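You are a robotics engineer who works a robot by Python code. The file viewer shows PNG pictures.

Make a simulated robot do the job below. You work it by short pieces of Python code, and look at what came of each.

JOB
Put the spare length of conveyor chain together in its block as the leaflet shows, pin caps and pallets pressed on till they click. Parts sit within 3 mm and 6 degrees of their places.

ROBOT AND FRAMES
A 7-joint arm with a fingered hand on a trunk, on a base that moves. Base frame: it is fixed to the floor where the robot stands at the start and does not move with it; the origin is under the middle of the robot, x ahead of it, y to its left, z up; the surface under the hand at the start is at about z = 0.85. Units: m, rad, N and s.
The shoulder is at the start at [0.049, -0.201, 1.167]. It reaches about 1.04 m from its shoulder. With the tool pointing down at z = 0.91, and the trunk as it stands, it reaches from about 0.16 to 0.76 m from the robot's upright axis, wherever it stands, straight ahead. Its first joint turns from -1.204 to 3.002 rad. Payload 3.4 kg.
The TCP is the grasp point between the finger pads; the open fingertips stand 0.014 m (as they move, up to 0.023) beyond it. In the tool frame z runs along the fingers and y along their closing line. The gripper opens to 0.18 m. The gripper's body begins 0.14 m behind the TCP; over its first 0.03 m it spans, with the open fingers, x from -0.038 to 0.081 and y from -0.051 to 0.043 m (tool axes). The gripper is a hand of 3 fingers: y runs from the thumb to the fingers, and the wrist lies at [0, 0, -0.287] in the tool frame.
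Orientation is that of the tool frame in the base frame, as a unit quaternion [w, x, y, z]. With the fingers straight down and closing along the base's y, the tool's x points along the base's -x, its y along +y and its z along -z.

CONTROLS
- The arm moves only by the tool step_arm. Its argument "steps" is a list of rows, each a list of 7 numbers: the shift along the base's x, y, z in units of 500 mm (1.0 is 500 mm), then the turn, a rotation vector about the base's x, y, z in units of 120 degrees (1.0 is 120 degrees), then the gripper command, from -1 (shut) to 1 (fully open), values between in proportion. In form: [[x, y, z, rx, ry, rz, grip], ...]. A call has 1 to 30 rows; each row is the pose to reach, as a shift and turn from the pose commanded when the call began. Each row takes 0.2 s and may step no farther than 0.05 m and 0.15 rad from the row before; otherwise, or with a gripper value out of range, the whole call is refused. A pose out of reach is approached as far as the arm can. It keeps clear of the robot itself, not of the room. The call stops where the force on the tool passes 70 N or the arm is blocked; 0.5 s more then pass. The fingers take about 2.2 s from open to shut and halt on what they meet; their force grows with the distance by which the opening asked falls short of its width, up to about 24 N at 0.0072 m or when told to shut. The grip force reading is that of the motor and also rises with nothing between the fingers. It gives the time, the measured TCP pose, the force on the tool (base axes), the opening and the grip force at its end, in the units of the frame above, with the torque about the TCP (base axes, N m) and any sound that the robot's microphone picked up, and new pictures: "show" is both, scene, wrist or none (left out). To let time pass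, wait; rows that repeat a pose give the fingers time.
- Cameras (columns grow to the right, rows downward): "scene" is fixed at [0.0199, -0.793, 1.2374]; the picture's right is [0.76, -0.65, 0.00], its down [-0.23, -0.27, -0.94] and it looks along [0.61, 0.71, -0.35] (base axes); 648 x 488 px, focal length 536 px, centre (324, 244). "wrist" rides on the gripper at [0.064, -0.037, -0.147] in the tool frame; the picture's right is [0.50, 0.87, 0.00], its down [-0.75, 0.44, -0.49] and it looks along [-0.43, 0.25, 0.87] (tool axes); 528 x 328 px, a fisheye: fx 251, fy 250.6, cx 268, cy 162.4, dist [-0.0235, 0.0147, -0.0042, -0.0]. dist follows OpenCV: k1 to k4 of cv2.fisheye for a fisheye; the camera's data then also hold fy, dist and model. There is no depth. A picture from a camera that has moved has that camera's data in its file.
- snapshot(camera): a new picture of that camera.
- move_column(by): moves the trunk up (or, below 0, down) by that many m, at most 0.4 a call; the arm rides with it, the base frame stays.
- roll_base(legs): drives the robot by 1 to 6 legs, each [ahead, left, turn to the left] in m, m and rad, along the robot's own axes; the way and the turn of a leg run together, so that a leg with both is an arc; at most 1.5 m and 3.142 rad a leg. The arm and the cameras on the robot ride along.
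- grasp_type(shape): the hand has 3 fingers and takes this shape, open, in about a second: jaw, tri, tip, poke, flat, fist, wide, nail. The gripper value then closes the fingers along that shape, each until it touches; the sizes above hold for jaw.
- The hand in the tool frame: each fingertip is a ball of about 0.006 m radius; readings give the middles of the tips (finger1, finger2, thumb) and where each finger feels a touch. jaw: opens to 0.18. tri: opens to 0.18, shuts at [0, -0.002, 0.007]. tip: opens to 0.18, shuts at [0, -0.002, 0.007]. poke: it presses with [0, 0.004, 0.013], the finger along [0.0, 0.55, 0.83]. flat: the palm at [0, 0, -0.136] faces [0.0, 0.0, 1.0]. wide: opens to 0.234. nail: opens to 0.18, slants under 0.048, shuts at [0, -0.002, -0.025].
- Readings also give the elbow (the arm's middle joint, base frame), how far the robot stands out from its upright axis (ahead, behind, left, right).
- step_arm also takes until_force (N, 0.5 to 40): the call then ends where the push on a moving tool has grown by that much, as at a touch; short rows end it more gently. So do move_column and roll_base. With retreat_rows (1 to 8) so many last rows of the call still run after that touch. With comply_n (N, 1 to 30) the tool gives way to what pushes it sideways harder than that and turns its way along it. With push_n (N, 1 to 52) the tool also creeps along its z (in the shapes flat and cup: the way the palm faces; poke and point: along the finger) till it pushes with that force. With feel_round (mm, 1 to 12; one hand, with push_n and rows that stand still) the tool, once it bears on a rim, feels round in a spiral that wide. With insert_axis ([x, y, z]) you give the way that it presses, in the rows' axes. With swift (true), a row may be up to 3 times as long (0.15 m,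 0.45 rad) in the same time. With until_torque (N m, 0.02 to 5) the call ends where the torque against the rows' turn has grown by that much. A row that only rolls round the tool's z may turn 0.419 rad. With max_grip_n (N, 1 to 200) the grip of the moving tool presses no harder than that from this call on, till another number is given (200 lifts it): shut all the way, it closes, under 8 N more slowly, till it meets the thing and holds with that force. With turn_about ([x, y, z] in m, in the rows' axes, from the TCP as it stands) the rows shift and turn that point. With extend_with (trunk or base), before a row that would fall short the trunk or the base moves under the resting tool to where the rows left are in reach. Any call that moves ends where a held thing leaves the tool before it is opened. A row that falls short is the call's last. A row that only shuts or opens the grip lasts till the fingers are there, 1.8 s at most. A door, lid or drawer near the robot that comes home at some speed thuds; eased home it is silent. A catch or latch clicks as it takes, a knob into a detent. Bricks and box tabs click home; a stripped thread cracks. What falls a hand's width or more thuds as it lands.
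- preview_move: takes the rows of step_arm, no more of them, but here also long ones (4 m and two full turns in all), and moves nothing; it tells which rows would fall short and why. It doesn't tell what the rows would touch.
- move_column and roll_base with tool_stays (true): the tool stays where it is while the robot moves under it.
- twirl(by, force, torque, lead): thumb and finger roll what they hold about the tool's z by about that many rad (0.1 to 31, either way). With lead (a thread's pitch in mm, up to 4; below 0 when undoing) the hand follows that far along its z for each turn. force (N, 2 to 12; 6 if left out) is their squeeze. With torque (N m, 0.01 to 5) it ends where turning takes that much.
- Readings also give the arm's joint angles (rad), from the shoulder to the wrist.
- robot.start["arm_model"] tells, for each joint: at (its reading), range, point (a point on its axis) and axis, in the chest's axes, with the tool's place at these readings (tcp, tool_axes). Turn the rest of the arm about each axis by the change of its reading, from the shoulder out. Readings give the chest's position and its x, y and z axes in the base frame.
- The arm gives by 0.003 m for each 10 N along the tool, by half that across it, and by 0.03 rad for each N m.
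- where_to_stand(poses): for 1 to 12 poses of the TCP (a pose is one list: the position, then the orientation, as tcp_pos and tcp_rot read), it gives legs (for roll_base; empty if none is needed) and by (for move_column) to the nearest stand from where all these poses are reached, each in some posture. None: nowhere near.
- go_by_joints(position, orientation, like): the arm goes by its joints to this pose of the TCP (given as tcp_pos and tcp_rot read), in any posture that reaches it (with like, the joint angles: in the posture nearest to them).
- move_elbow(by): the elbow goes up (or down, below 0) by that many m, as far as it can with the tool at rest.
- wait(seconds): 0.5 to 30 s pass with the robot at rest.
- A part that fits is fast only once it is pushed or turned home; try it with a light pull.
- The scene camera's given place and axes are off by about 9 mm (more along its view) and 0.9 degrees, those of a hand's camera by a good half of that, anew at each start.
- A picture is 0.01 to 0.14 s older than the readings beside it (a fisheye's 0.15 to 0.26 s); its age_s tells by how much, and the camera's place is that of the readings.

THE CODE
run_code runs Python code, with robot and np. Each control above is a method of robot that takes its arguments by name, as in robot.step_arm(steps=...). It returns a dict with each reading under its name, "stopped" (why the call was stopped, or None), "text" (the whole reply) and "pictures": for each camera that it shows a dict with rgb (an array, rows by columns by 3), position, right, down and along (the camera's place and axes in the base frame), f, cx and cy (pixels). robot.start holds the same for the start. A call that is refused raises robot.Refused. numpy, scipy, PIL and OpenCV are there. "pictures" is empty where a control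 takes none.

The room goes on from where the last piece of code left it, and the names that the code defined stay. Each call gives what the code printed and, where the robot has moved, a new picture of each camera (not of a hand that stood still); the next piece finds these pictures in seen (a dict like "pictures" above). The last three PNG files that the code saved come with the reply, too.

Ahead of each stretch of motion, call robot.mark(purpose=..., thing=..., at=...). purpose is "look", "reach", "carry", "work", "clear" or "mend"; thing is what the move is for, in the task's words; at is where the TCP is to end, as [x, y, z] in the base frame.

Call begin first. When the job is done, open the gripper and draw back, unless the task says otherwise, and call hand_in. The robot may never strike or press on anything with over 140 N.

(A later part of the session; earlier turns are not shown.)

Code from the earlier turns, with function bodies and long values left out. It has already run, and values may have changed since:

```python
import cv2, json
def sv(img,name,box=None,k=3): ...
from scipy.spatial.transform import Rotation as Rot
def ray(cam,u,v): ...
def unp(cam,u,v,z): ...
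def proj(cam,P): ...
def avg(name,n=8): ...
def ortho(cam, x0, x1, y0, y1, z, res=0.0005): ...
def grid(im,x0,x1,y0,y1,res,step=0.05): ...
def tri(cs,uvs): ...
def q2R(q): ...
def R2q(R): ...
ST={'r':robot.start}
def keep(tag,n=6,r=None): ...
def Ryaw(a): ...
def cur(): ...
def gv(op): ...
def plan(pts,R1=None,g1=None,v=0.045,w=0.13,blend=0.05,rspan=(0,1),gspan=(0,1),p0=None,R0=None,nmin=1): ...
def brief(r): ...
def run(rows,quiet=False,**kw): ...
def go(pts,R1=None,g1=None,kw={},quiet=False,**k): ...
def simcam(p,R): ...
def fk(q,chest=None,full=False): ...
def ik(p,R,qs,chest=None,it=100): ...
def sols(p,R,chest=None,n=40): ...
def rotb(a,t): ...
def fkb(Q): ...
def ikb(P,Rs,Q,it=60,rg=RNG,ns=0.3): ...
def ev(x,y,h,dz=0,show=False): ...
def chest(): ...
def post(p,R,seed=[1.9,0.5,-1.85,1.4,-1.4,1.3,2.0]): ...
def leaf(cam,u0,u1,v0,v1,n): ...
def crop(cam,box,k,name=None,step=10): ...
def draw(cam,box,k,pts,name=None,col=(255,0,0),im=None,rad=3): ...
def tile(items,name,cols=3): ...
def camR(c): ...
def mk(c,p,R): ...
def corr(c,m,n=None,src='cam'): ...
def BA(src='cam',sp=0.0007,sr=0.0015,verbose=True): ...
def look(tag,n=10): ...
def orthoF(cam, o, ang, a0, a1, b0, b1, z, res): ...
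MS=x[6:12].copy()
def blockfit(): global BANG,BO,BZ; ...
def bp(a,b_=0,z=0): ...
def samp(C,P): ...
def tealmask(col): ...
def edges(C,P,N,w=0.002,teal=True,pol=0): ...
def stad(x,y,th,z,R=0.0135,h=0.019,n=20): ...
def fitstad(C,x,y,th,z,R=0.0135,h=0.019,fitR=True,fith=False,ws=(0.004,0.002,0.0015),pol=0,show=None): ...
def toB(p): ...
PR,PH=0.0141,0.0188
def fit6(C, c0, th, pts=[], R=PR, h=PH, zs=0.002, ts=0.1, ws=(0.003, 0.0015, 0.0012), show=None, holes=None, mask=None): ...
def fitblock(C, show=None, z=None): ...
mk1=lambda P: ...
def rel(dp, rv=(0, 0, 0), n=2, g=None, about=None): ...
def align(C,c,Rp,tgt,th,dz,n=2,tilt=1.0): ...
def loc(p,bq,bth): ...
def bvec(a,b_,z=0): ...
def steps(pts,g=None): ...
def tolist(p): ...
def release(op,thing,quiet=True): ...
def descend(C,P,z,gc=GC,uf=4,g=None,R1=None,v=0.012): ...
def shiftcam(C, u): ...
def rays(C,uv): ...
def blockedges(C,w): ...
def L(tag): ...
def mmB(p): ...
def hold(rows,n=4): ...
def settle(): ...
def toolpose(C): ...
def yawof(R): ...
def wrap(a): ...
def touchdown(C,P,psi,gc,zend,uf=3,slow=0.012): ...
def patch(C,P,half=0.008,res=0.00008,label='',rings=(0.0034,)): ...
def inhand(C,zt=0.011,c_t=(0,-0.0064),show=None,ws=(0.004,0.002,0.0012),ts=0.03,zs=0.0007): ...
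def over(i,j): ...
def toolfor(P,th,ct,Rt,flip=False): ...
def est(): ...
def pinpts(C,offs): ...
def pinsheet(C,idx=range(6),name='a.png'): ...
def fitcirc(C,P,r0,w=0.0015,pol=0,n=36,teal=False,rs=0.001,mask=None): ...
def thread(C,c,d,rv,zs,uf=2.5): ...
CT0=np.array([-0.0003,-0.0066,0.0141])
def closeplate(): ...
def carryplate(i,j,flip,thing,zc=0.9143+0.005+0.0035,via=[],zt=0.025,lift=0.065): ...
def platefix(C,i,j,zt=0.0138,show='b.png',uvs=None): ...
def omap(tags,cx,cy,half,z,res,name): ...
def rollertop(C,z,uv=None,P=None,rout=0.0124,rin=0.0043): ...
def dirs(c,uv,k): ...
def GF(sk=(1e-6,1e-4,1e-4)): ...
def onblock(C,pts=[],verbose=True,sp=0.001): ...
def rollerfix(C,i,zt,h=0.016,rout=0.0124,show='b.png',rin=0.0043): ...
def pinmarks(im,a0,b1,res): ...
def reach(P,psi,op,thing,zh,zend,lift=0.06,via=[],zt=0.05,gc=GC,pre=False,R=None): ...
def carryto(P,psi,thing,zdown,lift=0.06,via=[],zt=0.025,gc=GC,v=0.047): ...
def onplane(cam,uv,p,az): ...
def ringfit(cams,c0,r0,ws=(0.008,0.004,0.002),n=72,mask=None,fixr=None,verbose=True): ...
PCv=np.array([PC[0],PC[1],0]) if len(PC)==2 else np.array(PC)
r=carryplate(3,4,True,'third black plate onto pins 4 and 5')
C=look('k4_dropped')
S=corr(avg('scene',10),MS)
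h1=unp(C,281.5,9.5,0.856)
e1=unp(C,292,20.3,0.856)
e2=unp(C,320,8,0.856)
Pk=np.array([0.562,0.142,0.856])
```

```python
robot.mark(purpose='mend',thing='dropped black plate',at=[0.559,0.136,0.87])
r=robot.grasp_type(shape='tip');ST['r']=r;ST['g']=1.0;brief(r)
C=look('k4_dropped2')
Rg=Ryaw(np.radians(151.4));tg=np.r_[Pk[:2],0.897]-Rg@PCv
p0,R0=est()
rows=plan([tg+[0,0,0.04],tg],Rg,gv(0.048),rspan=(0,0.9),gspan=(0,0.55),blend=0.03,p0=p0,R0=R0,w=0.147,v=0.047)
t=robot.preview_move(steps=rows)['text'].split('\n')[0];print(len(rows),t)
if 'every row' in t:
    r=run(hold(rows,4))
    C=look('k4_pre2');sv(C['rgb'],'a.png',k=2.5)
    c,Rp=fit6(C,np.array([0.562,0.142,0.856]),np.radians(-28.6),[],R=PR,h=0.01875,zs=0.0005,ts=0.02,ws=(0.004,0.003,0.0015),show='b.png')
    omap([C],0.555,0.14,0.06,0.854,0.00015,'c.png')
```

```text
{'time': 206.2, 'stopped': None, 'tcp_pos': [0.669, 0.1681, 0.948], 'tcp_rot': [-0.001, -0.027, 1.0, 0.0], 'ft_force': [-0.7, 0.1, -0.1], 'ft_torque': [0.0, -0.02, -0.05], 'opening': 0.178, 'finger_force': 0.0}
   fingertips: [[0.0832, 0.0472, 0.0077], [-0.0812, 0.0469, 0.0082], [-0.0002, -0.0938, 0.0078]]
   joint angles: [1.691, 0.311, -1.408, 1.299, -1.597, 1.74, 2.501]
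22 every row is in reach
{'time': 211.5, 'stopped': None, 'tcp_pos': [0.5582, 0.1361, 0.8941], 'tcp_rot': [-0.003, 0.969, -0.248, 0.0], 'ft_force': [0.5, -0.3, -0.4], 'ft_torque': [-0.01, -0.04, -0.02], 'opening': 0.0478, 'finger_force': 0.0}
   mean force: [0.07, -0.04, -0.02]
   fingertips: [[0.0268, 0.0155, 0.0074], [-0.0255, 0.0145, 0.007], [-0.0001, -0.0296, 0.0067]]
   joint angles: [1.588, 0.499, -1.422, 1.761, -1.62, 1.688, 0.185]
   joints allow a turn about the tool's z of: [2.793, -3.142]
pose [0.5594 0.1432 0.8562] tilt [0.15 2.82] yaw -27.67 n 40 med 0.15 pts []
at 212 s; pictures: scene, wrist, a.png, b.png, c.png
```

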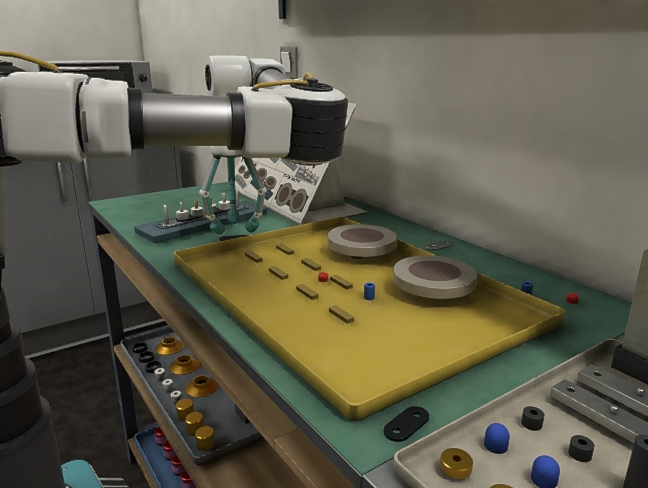

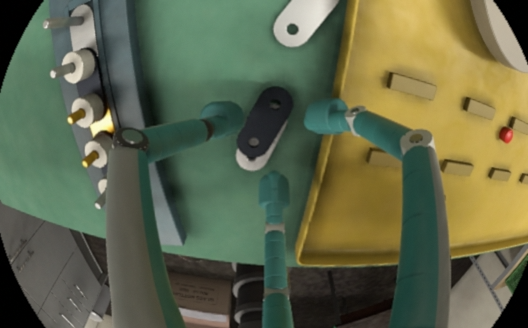

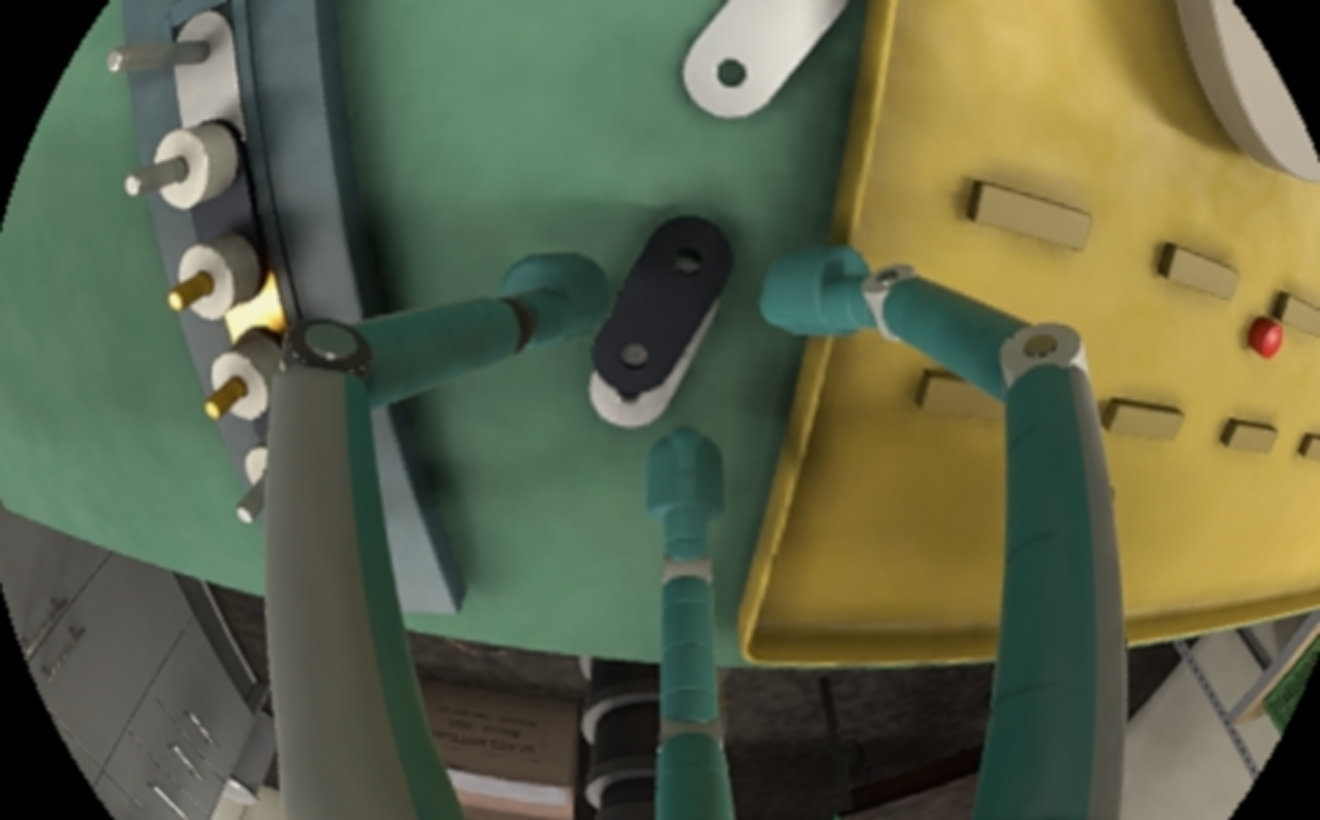

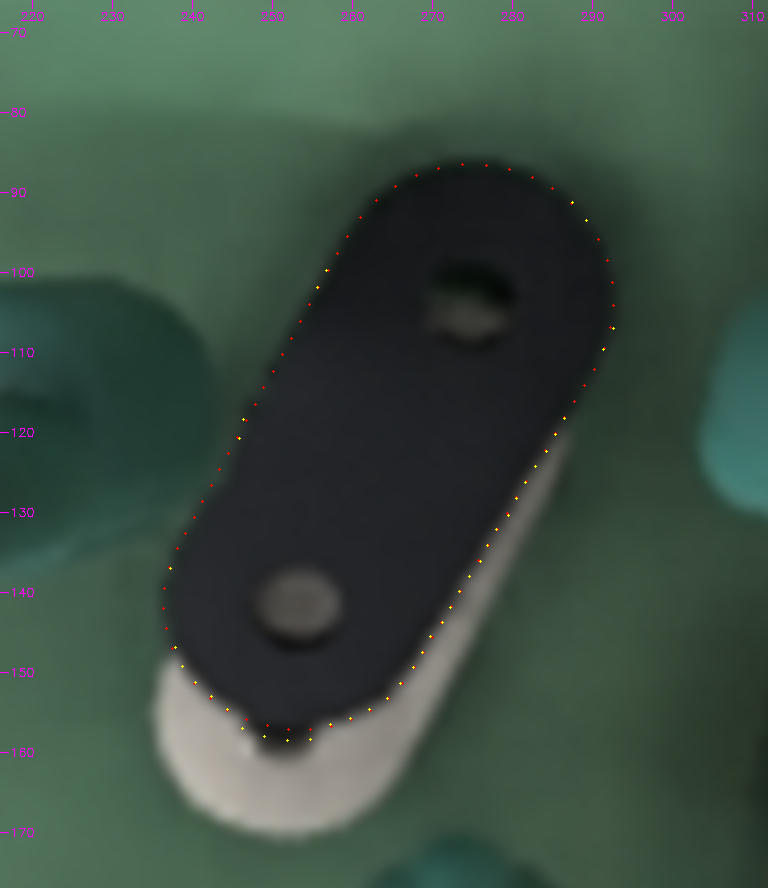

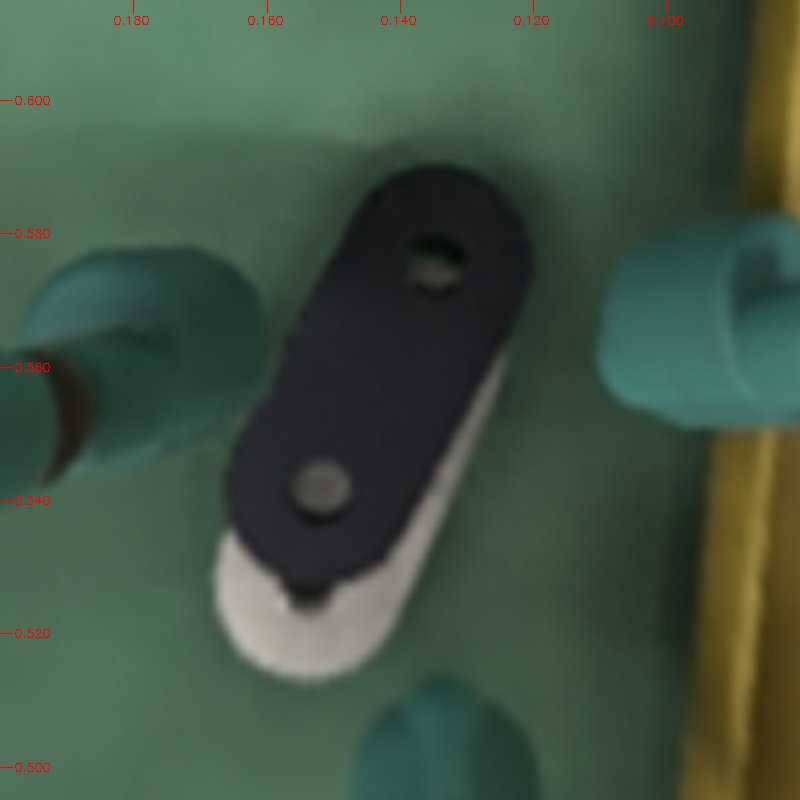

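```python
robot.mark(purpose='mend',thing='dropped black plate',at=[0.556,0.136,0.865])
def touchdown(C,P,psi,gc,zend,uf=3,op=None):
    p,R=toolpose(C);R1=Ryaw(psi)
    rv=Rot.from_matrix(R1@R.T).as_rotvec()
    d=P-R1@gc-p;d[2]=0;print('lateral mm',(d*1e3).round(2),'turn',np.degrees(rv).round(2),'z',p[2])
    dz=zend-p[2];n=int(np.ceil(-dz/0.005));rows=[]
    for k in range(1,n+1):
        f=min(1,k/max(1,n*0.4));rows+=rel(d*f+[0,0,dz*k/n],rv*f,1,g=None if op is None else gv(op))
    return run(rows,until_force=uf)
r=touchdown(C,c,np.radians(152.3),np.array([0,-0.0078,0]),0.861,uf=2.5,op=0.053)
C=look('k4_touch2');sv(C['rgb'],'a.png',box=(200,70,350,200),k=6)
```

```text
lateral mm [-2.69  0.52  0.  ] turn [-0.23 -0.16  1.15] z 0.8981935762357238
{'time': 213.8, 'stopped': "stopped in row 8: the force on the tool changed by as much as was asked; the commanded pose now lies on the row's line, as far along as the tool got", 'tcp_pos': [0.5555, 0.1358, 0.8651], 'tcp_rot': [-0.001, 0.971, -0.238, 0.001], 'ft_force': [-0.1, 1.4, 0.2], 'ft_torque': [-0.03, -0.04, 0.02], 'opening': 0.0528, 'finger_force': 0.1}
   fingertips: [[0.0285, 0.0151, 0.0079], [-0.0282, 0.017, 0.0069], [0.0005, -0.0328, 0.0077]]
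   touch: [[0.0439, 0.028, -0.0095], -, -]
   joint angles: [1.548, 0.499, -1.449, 1.768, -1.667, 1.653, 0.166]
   joints allow a turn about the tool's z of: [2.793, -3.142]
   stopped in row 8: the force on the tool changed by as much as was asked; the commanded pose now lies on the row's line, as far along as the tool got
at 214 s; pictures: scene, wrist, a.png
```

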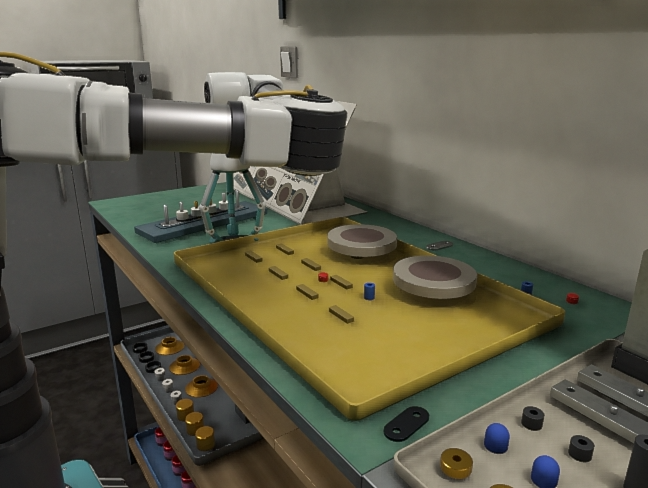

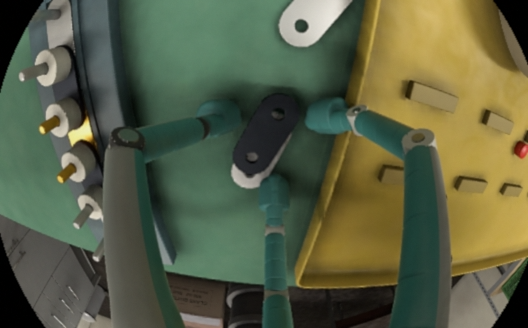

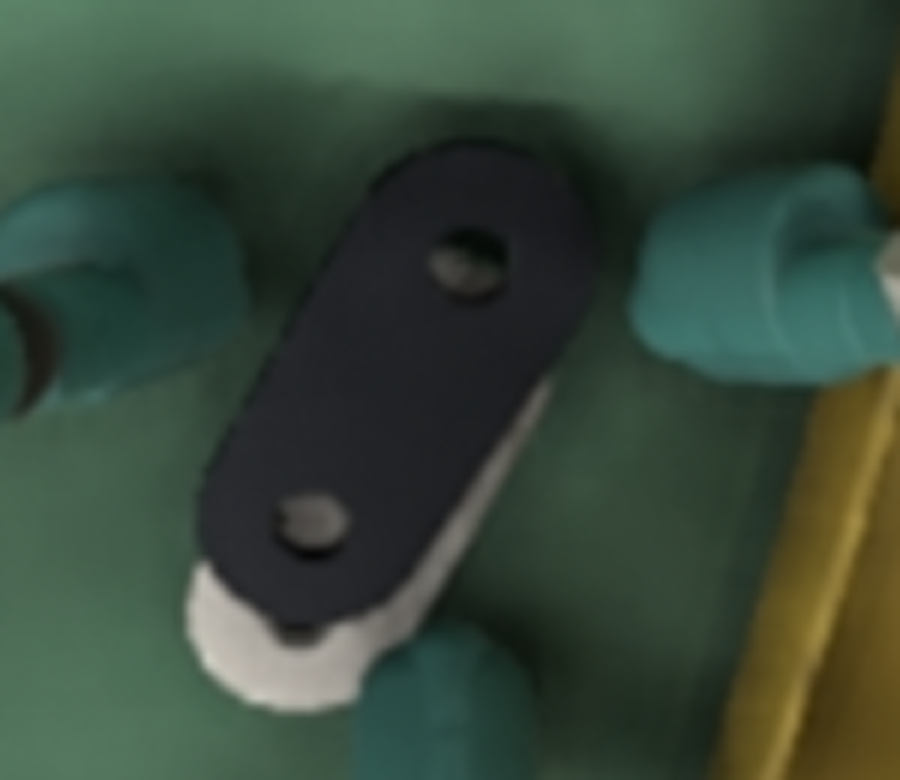

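```python
r=run([[0,0,0,0,0,0,-1]]*2,max_grip_n=6)
C=look('k4_grip2');sv(C['rgb'],'a.png',box=(200,70,350,200),k=6);print(toolpose(C)[0])
```

```text
{'time': 215.3, 'stopped': None, 'tcp_pos': [0.5568, 0.1355, 0.8661], 'tcp_rot': [-0.002, 0.971, -0.238, 0.0], 'ft_force': [0.1, -0.7, 2.1], 'ft_torque': [-0.01, -0.03, 0.01], 'opening': 0.0356, 'finger_force': 5.8}
   mean force: [-0.25, -0.19, 0.52]
   fingertips: [[0.0149, 0.011, 0.0066], [-0.016, 0.0129, 0.0068], [-0.0003, -0.0243, 0.0069]]
   touch: [[0.0154, 0.0073, 0.0076], [-0.0155, 0.0083, 0.0091], [-0.0002, -0.0202, 0.0082]]
   joint angles: [1.55, 0.501, -1.447, 1.77, -1.667, 1.653, 0.166]
   joints allow a turn about the tool's z of: [2.793, -3.142]
[0.5584 0.1352 0.8682]
at 215 s; pictures: scene, wrist, a.png
```

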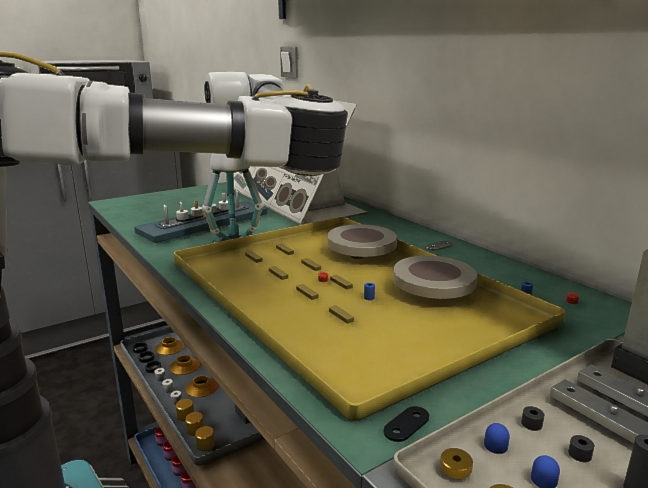

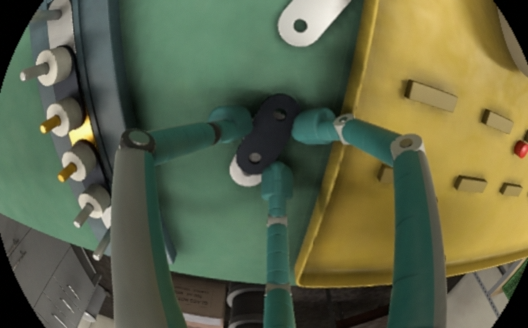

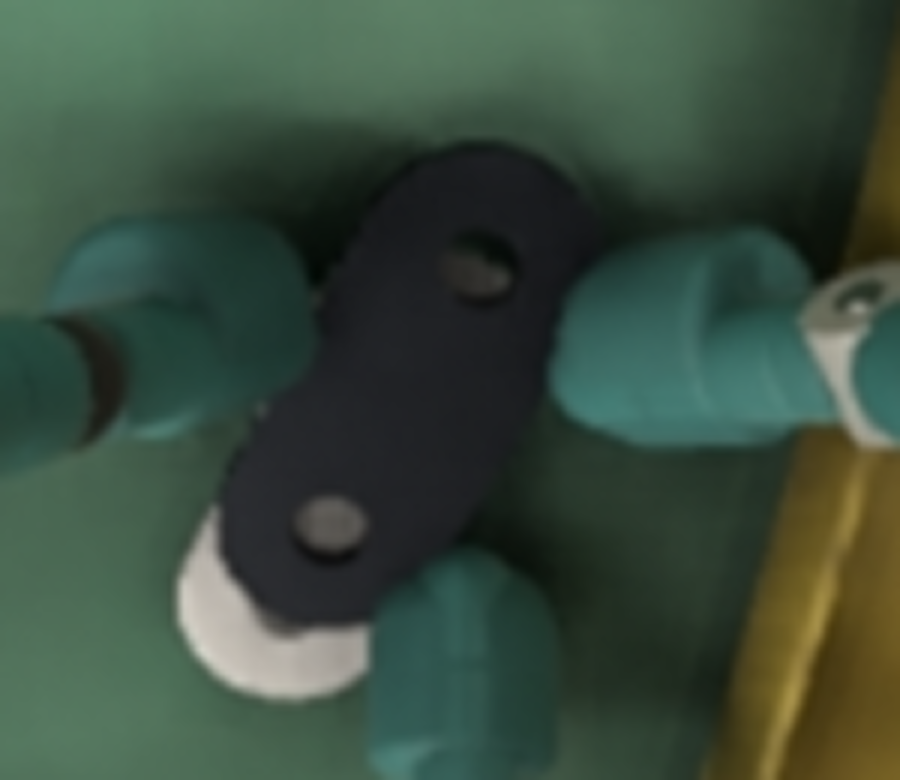

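```python
robot.mark(purpose='carry',thing='third black plate onto pins 4 and 5',at=[0.606,0.283,0.903])
r=run(hold(steps([[0,0,0.002],[0,0,0.006],[0,0,0.012]]),3))
C=look('k4_lift2');sv(C['rgb'],'a.png',box=(200,70,350,200),k=6)
ct,Rt,c,Rp=inhand(C,zt=0.009,show='b.png',zs=0.0015)
```

```text
{'time': 216.6, 'stopped': None, 'tcp_pos': [0.5549, 0.1359, 0.8768], 'tcp_rot': [-0.002, 0.971, -0.238, 0.0], 'ft_force': [0.0, -0.7, -0.2], 'ft_torque': [0.05, 0.0, -0.02], 'opening': 0.0293, 'finger_force': 5.8}
   mean force: [0.05, -0.2, -0.59]
   fingertips: [[0.0111, 0.0095, 0.005], [-0.0128, 0.01, 0.005], [-0.001, -0.0205, 0.0075]]
   touch: [[0.012, 0.0057, 0.0119], [-0.0129, 0.0071, 0.0119], [0.0007, -0.0226, 0.0135]]
   joint angles: [1.562, 0.499, -1.438, 1.772, -1.651, 1.667, 0.171]
   joints allow a turn about the tool's z of: [2.793, -3.142]
pose [0.5585 0.143  0.8643] tilt [ 0.45 -1.07] yaw -25.89 n 22 med 0.12 pts []
in hand [ 0.1  -7.72 13.4 ] yaw -1.65
at 217 s; pictures: scene, wrist, a.png, b.png
```

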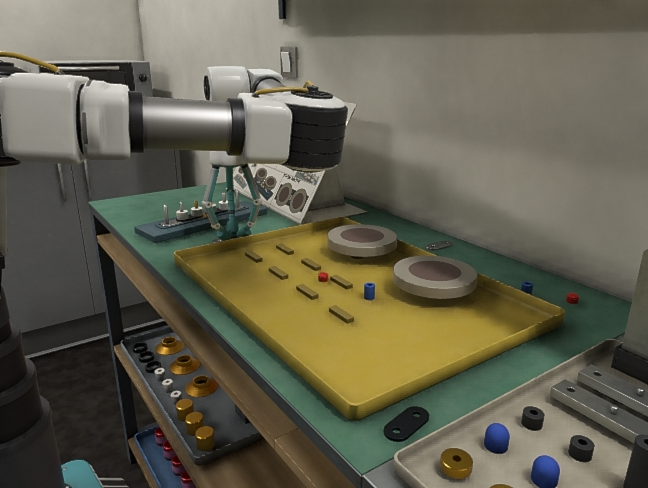

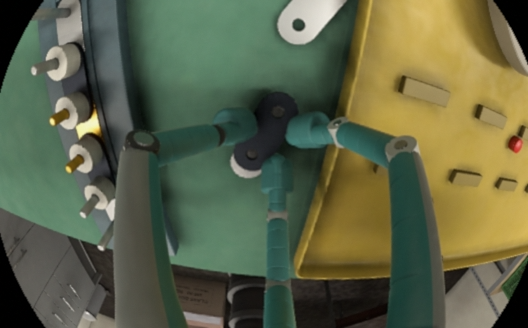

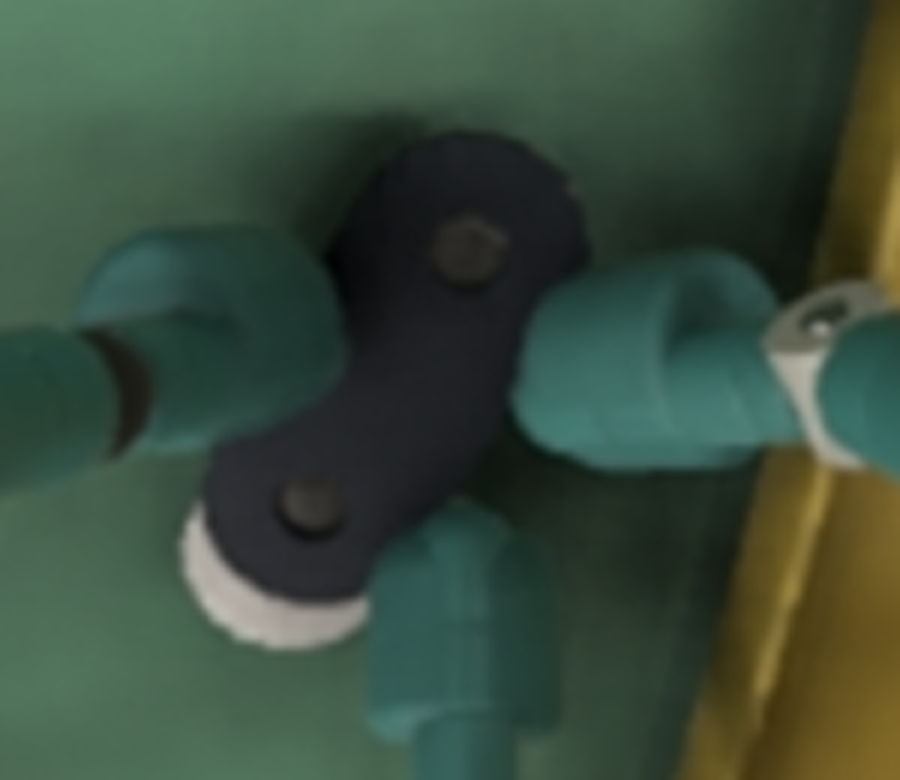

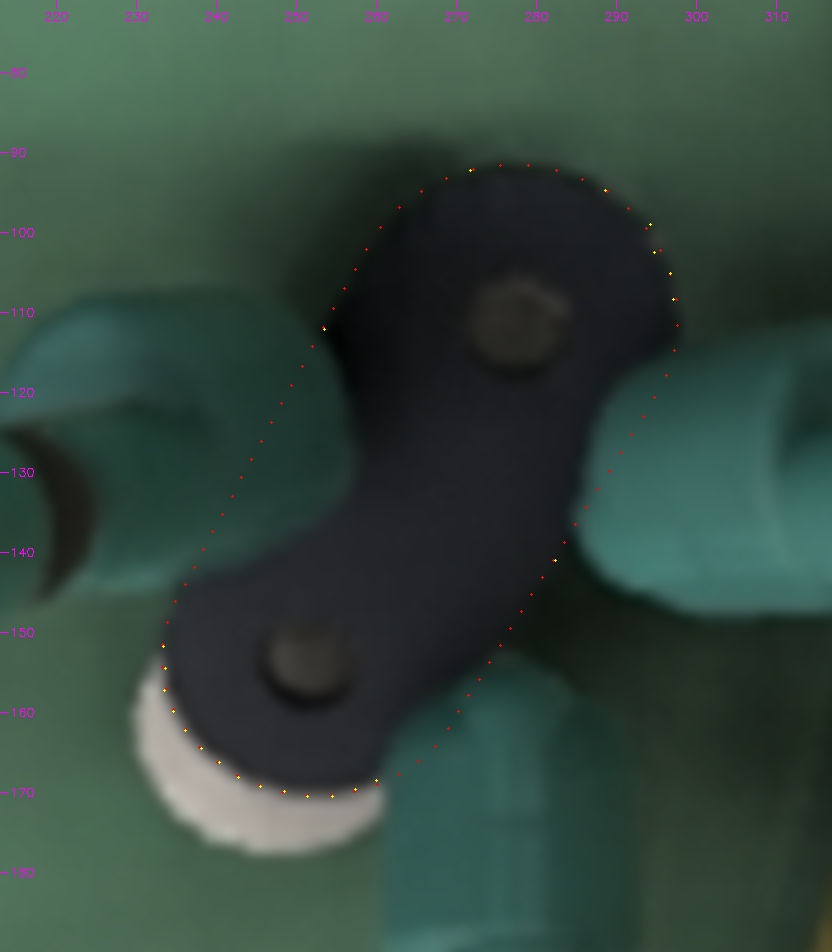

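```python
r=robot.wait(seconds=1.0);ST['r']=r;brief(r)
C2=look('k4_lift3')
a_=cv2.cvtColor(C['rgb'],cv2.COLOR_RGB2GRAY).astype(np.float32)[85:180,225:305];b_=cv2.cvtColor(C2['rgb'],cv2.COLOR_RGB2GRAY).astype(np.float32)[85:180,225:305]
print('shift px',cv2.phaseCorrelate(a_,b_),np.abs(a_-b_).mean(),np.abs(a_-b_).max())
omap(['k4_grip2','k4_lift3'],0.55,0.145,0.05,0.8525,0.00015,'a.png')
tile([(L(t),(225,85,325,185),6) for t in ['k2_lift','k1_hover','k4_lift3']],'b.png',3)
```

```text
{'time': 217.6, 'stopped': None, 'tcp_pos': [0.5551, 0.1359, 0.8768], 'tcp_rot': [-0.002, 0.971, -0.238, 0.0], 'ft_force': [0.3, -0.4, 0.2], 'ft_torque': [0.0, -0.05, 0.03], 'opening': 0.0293, 'finger_force': 6.0}
   mean force: [-0.19, 0.02, -0.51]
   fingertips: [[0.0111, 0.0095, 0.005], [-0.0128, 0.01, 0.005], [-0.001, -0.0205, 0.0075]]
   touch: [[0.0123, 0.0062, 0.0118], [-0.0126, 0.0057, 0.0123], [0.0004, -0.0222, 0.0134]]
   joint angles: [1.562, 0.499, -1.438, 1.772, -1.651, 1.667, 0.169]
shift px ((0.13659948640344055, 0.1305466390382648), 0.9953436435510715) 1.3253947 27.0
at 218 s; pictures: scene, wrist, a.png, b.png
```

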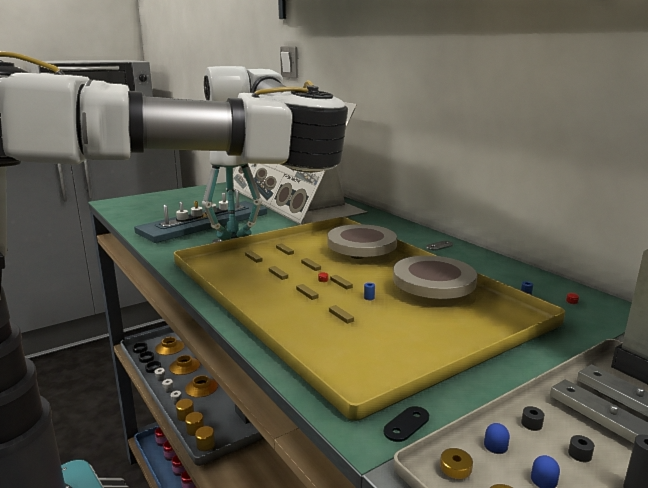

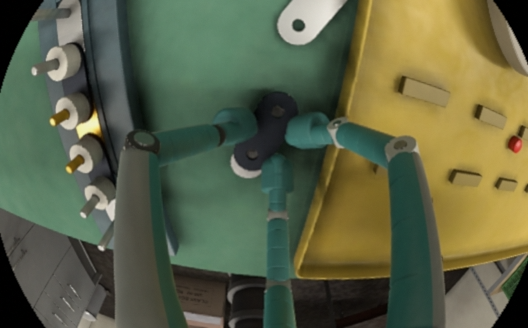

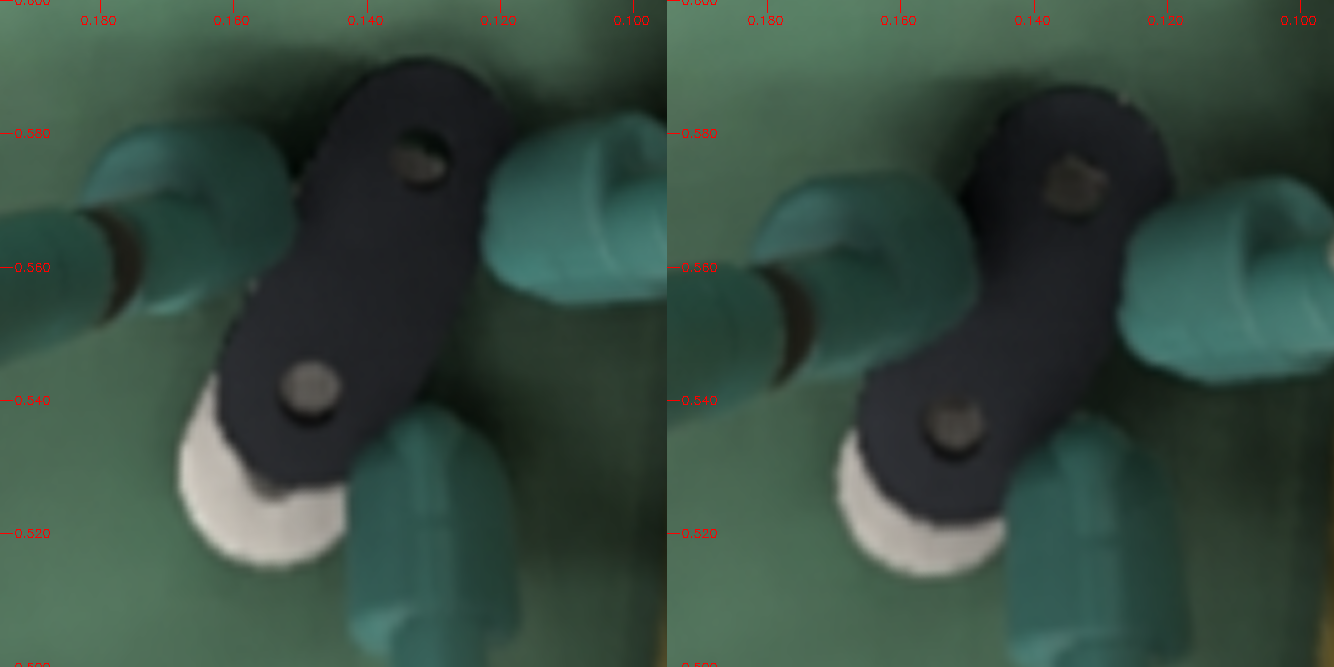

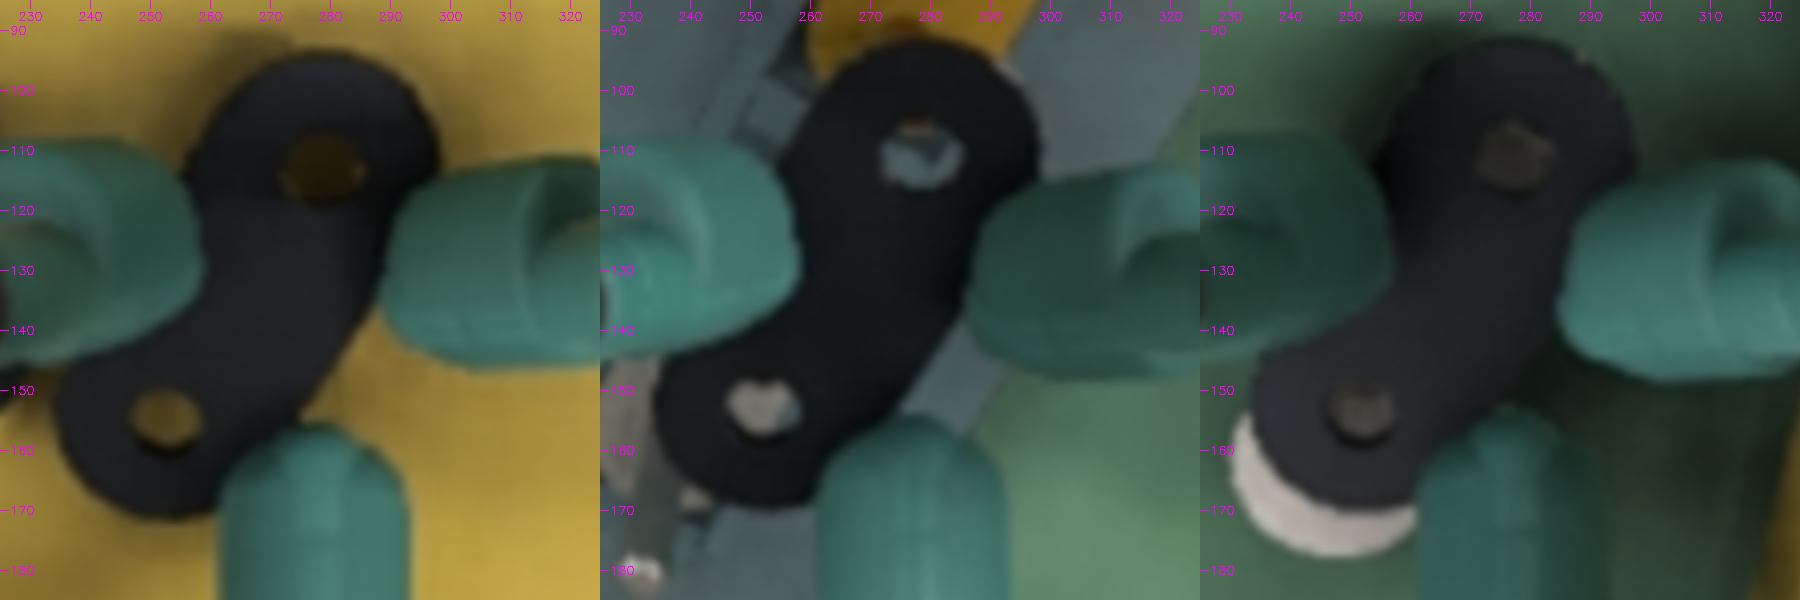

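```python
def carryplate(i,j,flip,thing,zc=0.9143+0.005+0.0035,via=[],zt=0.02,lift=0.055,v=0.035,ct=None,w=0.12):
    P,th=over(i,j);P[2]=zc;tg,Rb=toolfor(P,th,CT0 if ct is None else ct,np.eye(3),flip)
    robot.mark(purpose='carry',thing=thing,at=tolist(tg-[0,0,0.03]))
    p0,R0=est()
    rows=plan([p0+[0,0,lift]]+via+[tg+[0,0,zt],tg],Rb,rspan=(0.1,0.9),blend=0.03,v=v,w=w,p0=p0,R0=R0)
    t=robot.preview_move(steps=rows[:30])['text'].split('\n')[0];print(len(rows),t)
    if 'every row' not in t or len(rows)>30: return rows
    return run(hold(rows,min(4,30-len(rows))))
print(CT0)
r=carryplate(1,2,False,'third black plate onto pins 2 and 3',ct=np.array([0,-0.007,0.0137]),lift=0.07)
if not r['stopped']:
    C0=look('k4_hover');C=onblock(C0);pinsheet(C);c,d,dth=platefix(C,1,2)
```

```text
[-0.0003 -0.0066  0.0141]
8 every row is in reach
{'time': 220.1, 'stopped': None, 'tcp_pos': [0.5303, 0.2791, 0.9345], 'tcp_rot': [0.0, 0.999, 0.033, 0.002], 'ft_force': [-0.2, -0.6, -0.1], 'ft_torque': [0.01, 0.01, 0.01], 'opening': 0.0296, 'finger_force': 5.9}
   mean force: [-0.01, 0.06, -0.67]
   fingertips: [[0.0111, 0.0095, 0.005], [-0.0128, 0.01, 0.005], [-0.001, -0.0205, 0.0075]]
   touch: [[0.0125, 0.0058, 0.0115], [-0.013, 0.0061, 0.0122], [0.0005, -0.022, 0.0129]]
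   joint angles: [1.663, 0.133, -1.412, 1.566, -1.585, 1.73, -0.208]
   joints allow a turn about the tool's z of: [3.142, -2.618]
cam shift mm [0.8  0.23 0.47] deg [-0.05  0.   -0.01] edges [(75, -0.03), (81, -0.03), (0, 0), (40, -0.03)] pts []
pose [0.531  0.2861 0.9219] tilt [-0.25  0.54] yaw 4.89 n 41 med 0.16 pts []
in hand [ 0.04 -7.57 14.39] yaw -1.08
hole [-55.65   1.93] model [-55.89   1.75] [ 0.0042 30.      0.1461]
hole [-18.33   2.11] model [-18.4    2.23] [ 0.0045 28.      0.1095]
spacing 37.33 by holes [-0.7106 -1.9706] -0.43 by outline [-0.5709 -1.9479] -0.88 z 0.9219313395141767
at 220 s; pictures: scene, wrist, a.png, b.png
```

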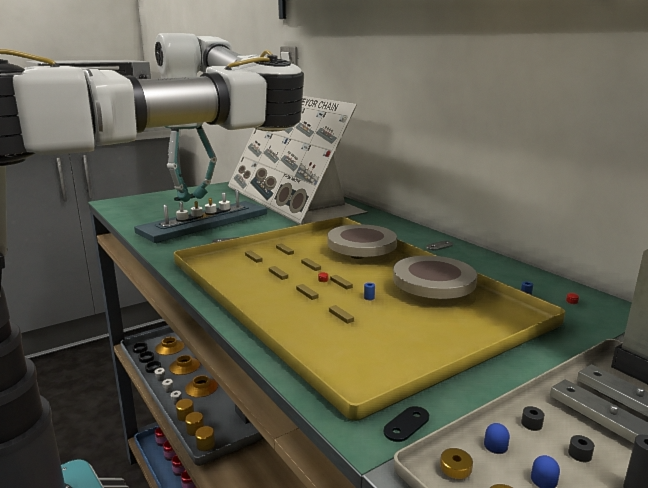

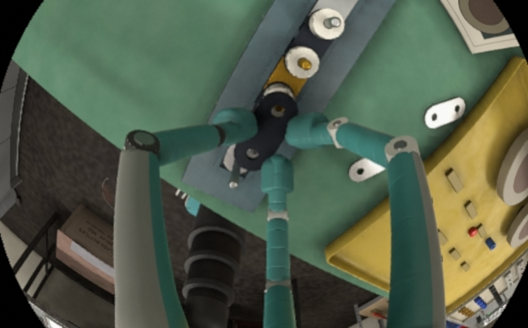

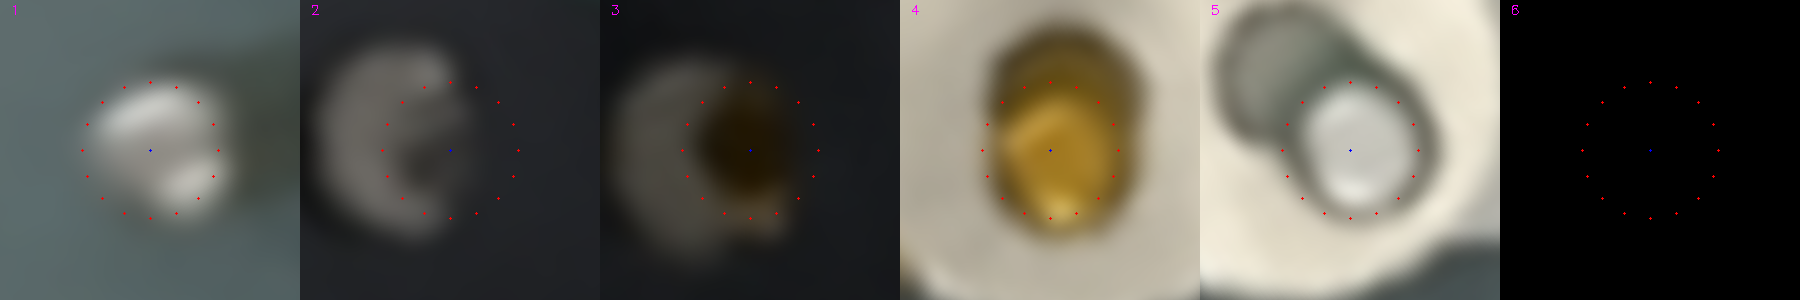

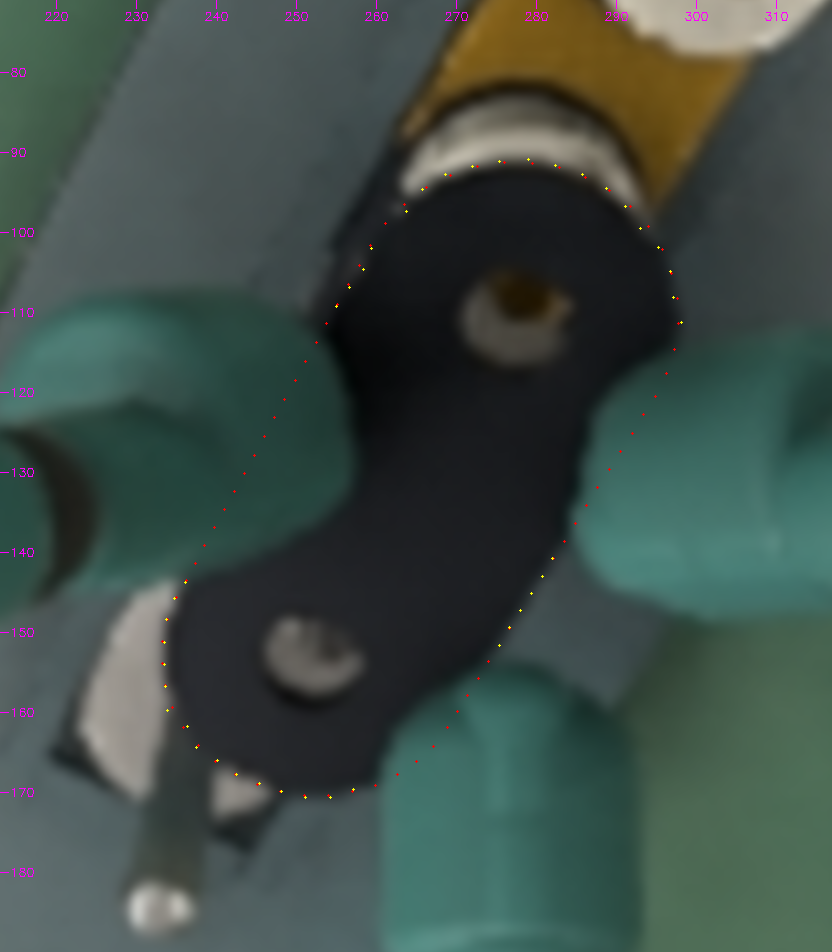

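```python
robot.mark(purpose='carry',thing='third black plate onto pins 2 and 3',at=[0.530,0.277,0.908])
r=thread(C,c,d+bvec(0.0003,-0.0001),[0,0,dth],[1,2.5,4.5,7,10,13,17,21,25,27.5,29],uf=2.5)
C0=look('k4_down');C=onblock(C0);c,d,dth=platefix(C,1,2)
```

```text
{'time': 222.6, 'stopped': None, 'tcp_pos': [0.5303, 0.2758, 0.9075], 'tcp_rot': [-0.001, 1.0, 0.029, 0.002], 'ft_force': [-0.5, 0.8, 2.8], 'ft_torque': [0.06, 0.0, 0.04], 'opening': 0.0295, 'finger_force': 6.3}
   fingertips: [[0.0111, 0.0095, 0.005], [-0.0128, 0.01, 0.005], [0.0002, -0.0211, 0.0066]]
   touch: [[0.012, 0.0057, 0.0128], [-0.0126, 0.0062, 0.0116], [0.0019, -0.0219, 0.0127]]
   joint angles: [1.627, 0.147, -1.438, 1.583, -1.618, 1.695, -0.201]
   joints allow a turn about the tool's z of: [3.142, -2.793]
cam shift mm [-0.08 -0.39  1.96] deg [ 0.01 -0.    0.01] edges [(75, -0.01), (79, -0.03), (0, 0), (40, 0.01)] pts []
pose [0.5317 0.2831 0.898 ] tilt [ 0.63 -0.34] yaw 3.47 n 37 med 0.21 pts []
in hand [ 1.03 -7.86 13.57] yaw -0.11
hole [-58.93  -1.8 ] model [-55.34  -0.79] [ 0.005  30.      0.1874]
hole [-19.86  -1.92] model [-17.84  -1.24] [ 0.0048 36.      0.4259]
spacing 39.07 by holes [1.6951 1.9103] 0.03 by outline [-1.1012  1.0847] 0.53 z 0.8980198035345386
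at 223 s; pictures: scene, wrist, b.png
```

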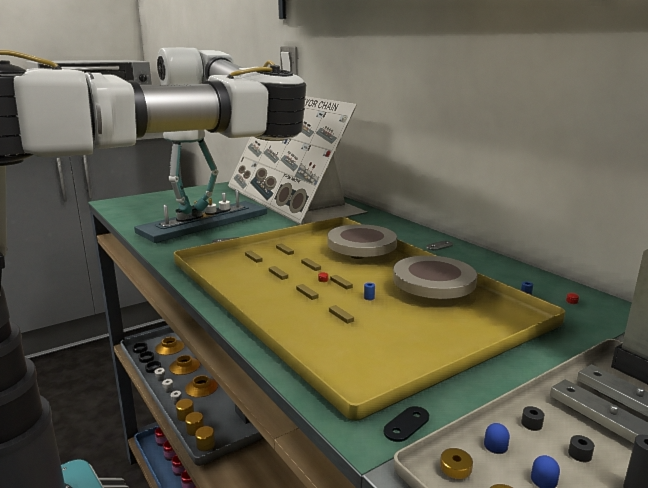

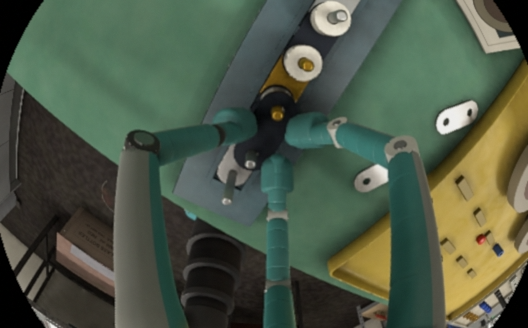

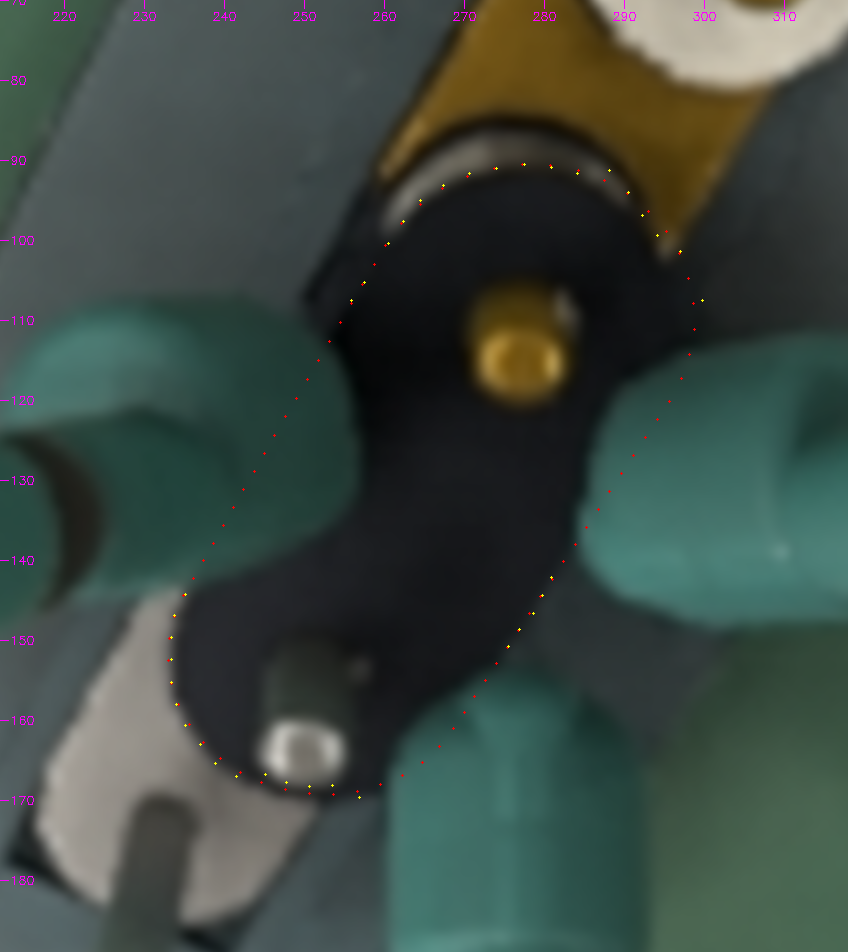

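```python
r=release(0.044,'third black plate')
Pk3=np.array([0.398,-0.4855,0.8525])
gs=np.array([0,-0.004,0])
Rg=Ryaw(np.radians(186));tg=np.r_[Pk3[:2],0.893]-Rg@gs
robot.mark(purpose='reach',thing='fourth black plate',at=tolist([tg[0],tg[1],0.867]))
p0,R0=est()
rows=plan([p0+[0,0,0.06],tg+[0,0,0.05],tg],Rg,gv(0.008),rspan=(0.1,0.9),gspan=(0.3,0.8),blend=0.03,p0=p0,R0=R0,w=0.147,v=0.047)
t=robot.preview_move(steps=rows)['text'].split('\n')[0];print(len(rows),t)
if 'every row' in t:
    r=run(hold(rows,4))
    C=look('k3_pre');sv(C['rgb'],'a.png',k=2.5)
    c,Rp=fit6(C,Pk3,np.radians(6),[],R=PR,h=0.01875,zs=0.0003,ts=0.003,ws=(0.004,0.003,0.0015),show='b.png')
    omap([C],0.38,-0.48,0.08,0.872,0.0002,'c.png')
```

```text
20 every row is in reach
{'time': 228.7, 'stopped': None, 'tcp_pos': [0.3947, -0.4895, 0.8914], 'tcp_rot': [-0.003, 0.999, 0.051, 0.001], 'ft_force': [0.6, -0.4, -0.5], 'ft_torque': [0.02, -0.01, -0.02], 'opening': 0.0092, 'finger_force': 0.0}
   mean force: [0.2, -0.18, -0.32]
   fingertips: [[0.009, 0.005, 0.0073], [-0.0086, 0.0046, 0.0058], [0.0001, -0.0093, 0.0068]]
   joint angles: [1.545, 1.869, -1.44, 1.62, -1.538, 1.58, -1.922]
   joints allow a turn about the tool's z of: [4.887, -1.047]
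pose [ 0.3991 -0.4848  0.8528] tilt [-0.03  0.02] yaw 6.17 n 31 med 0.26 pts []
at 229 s; pictures: scene, wrist, a.png, b.png, c.png
```

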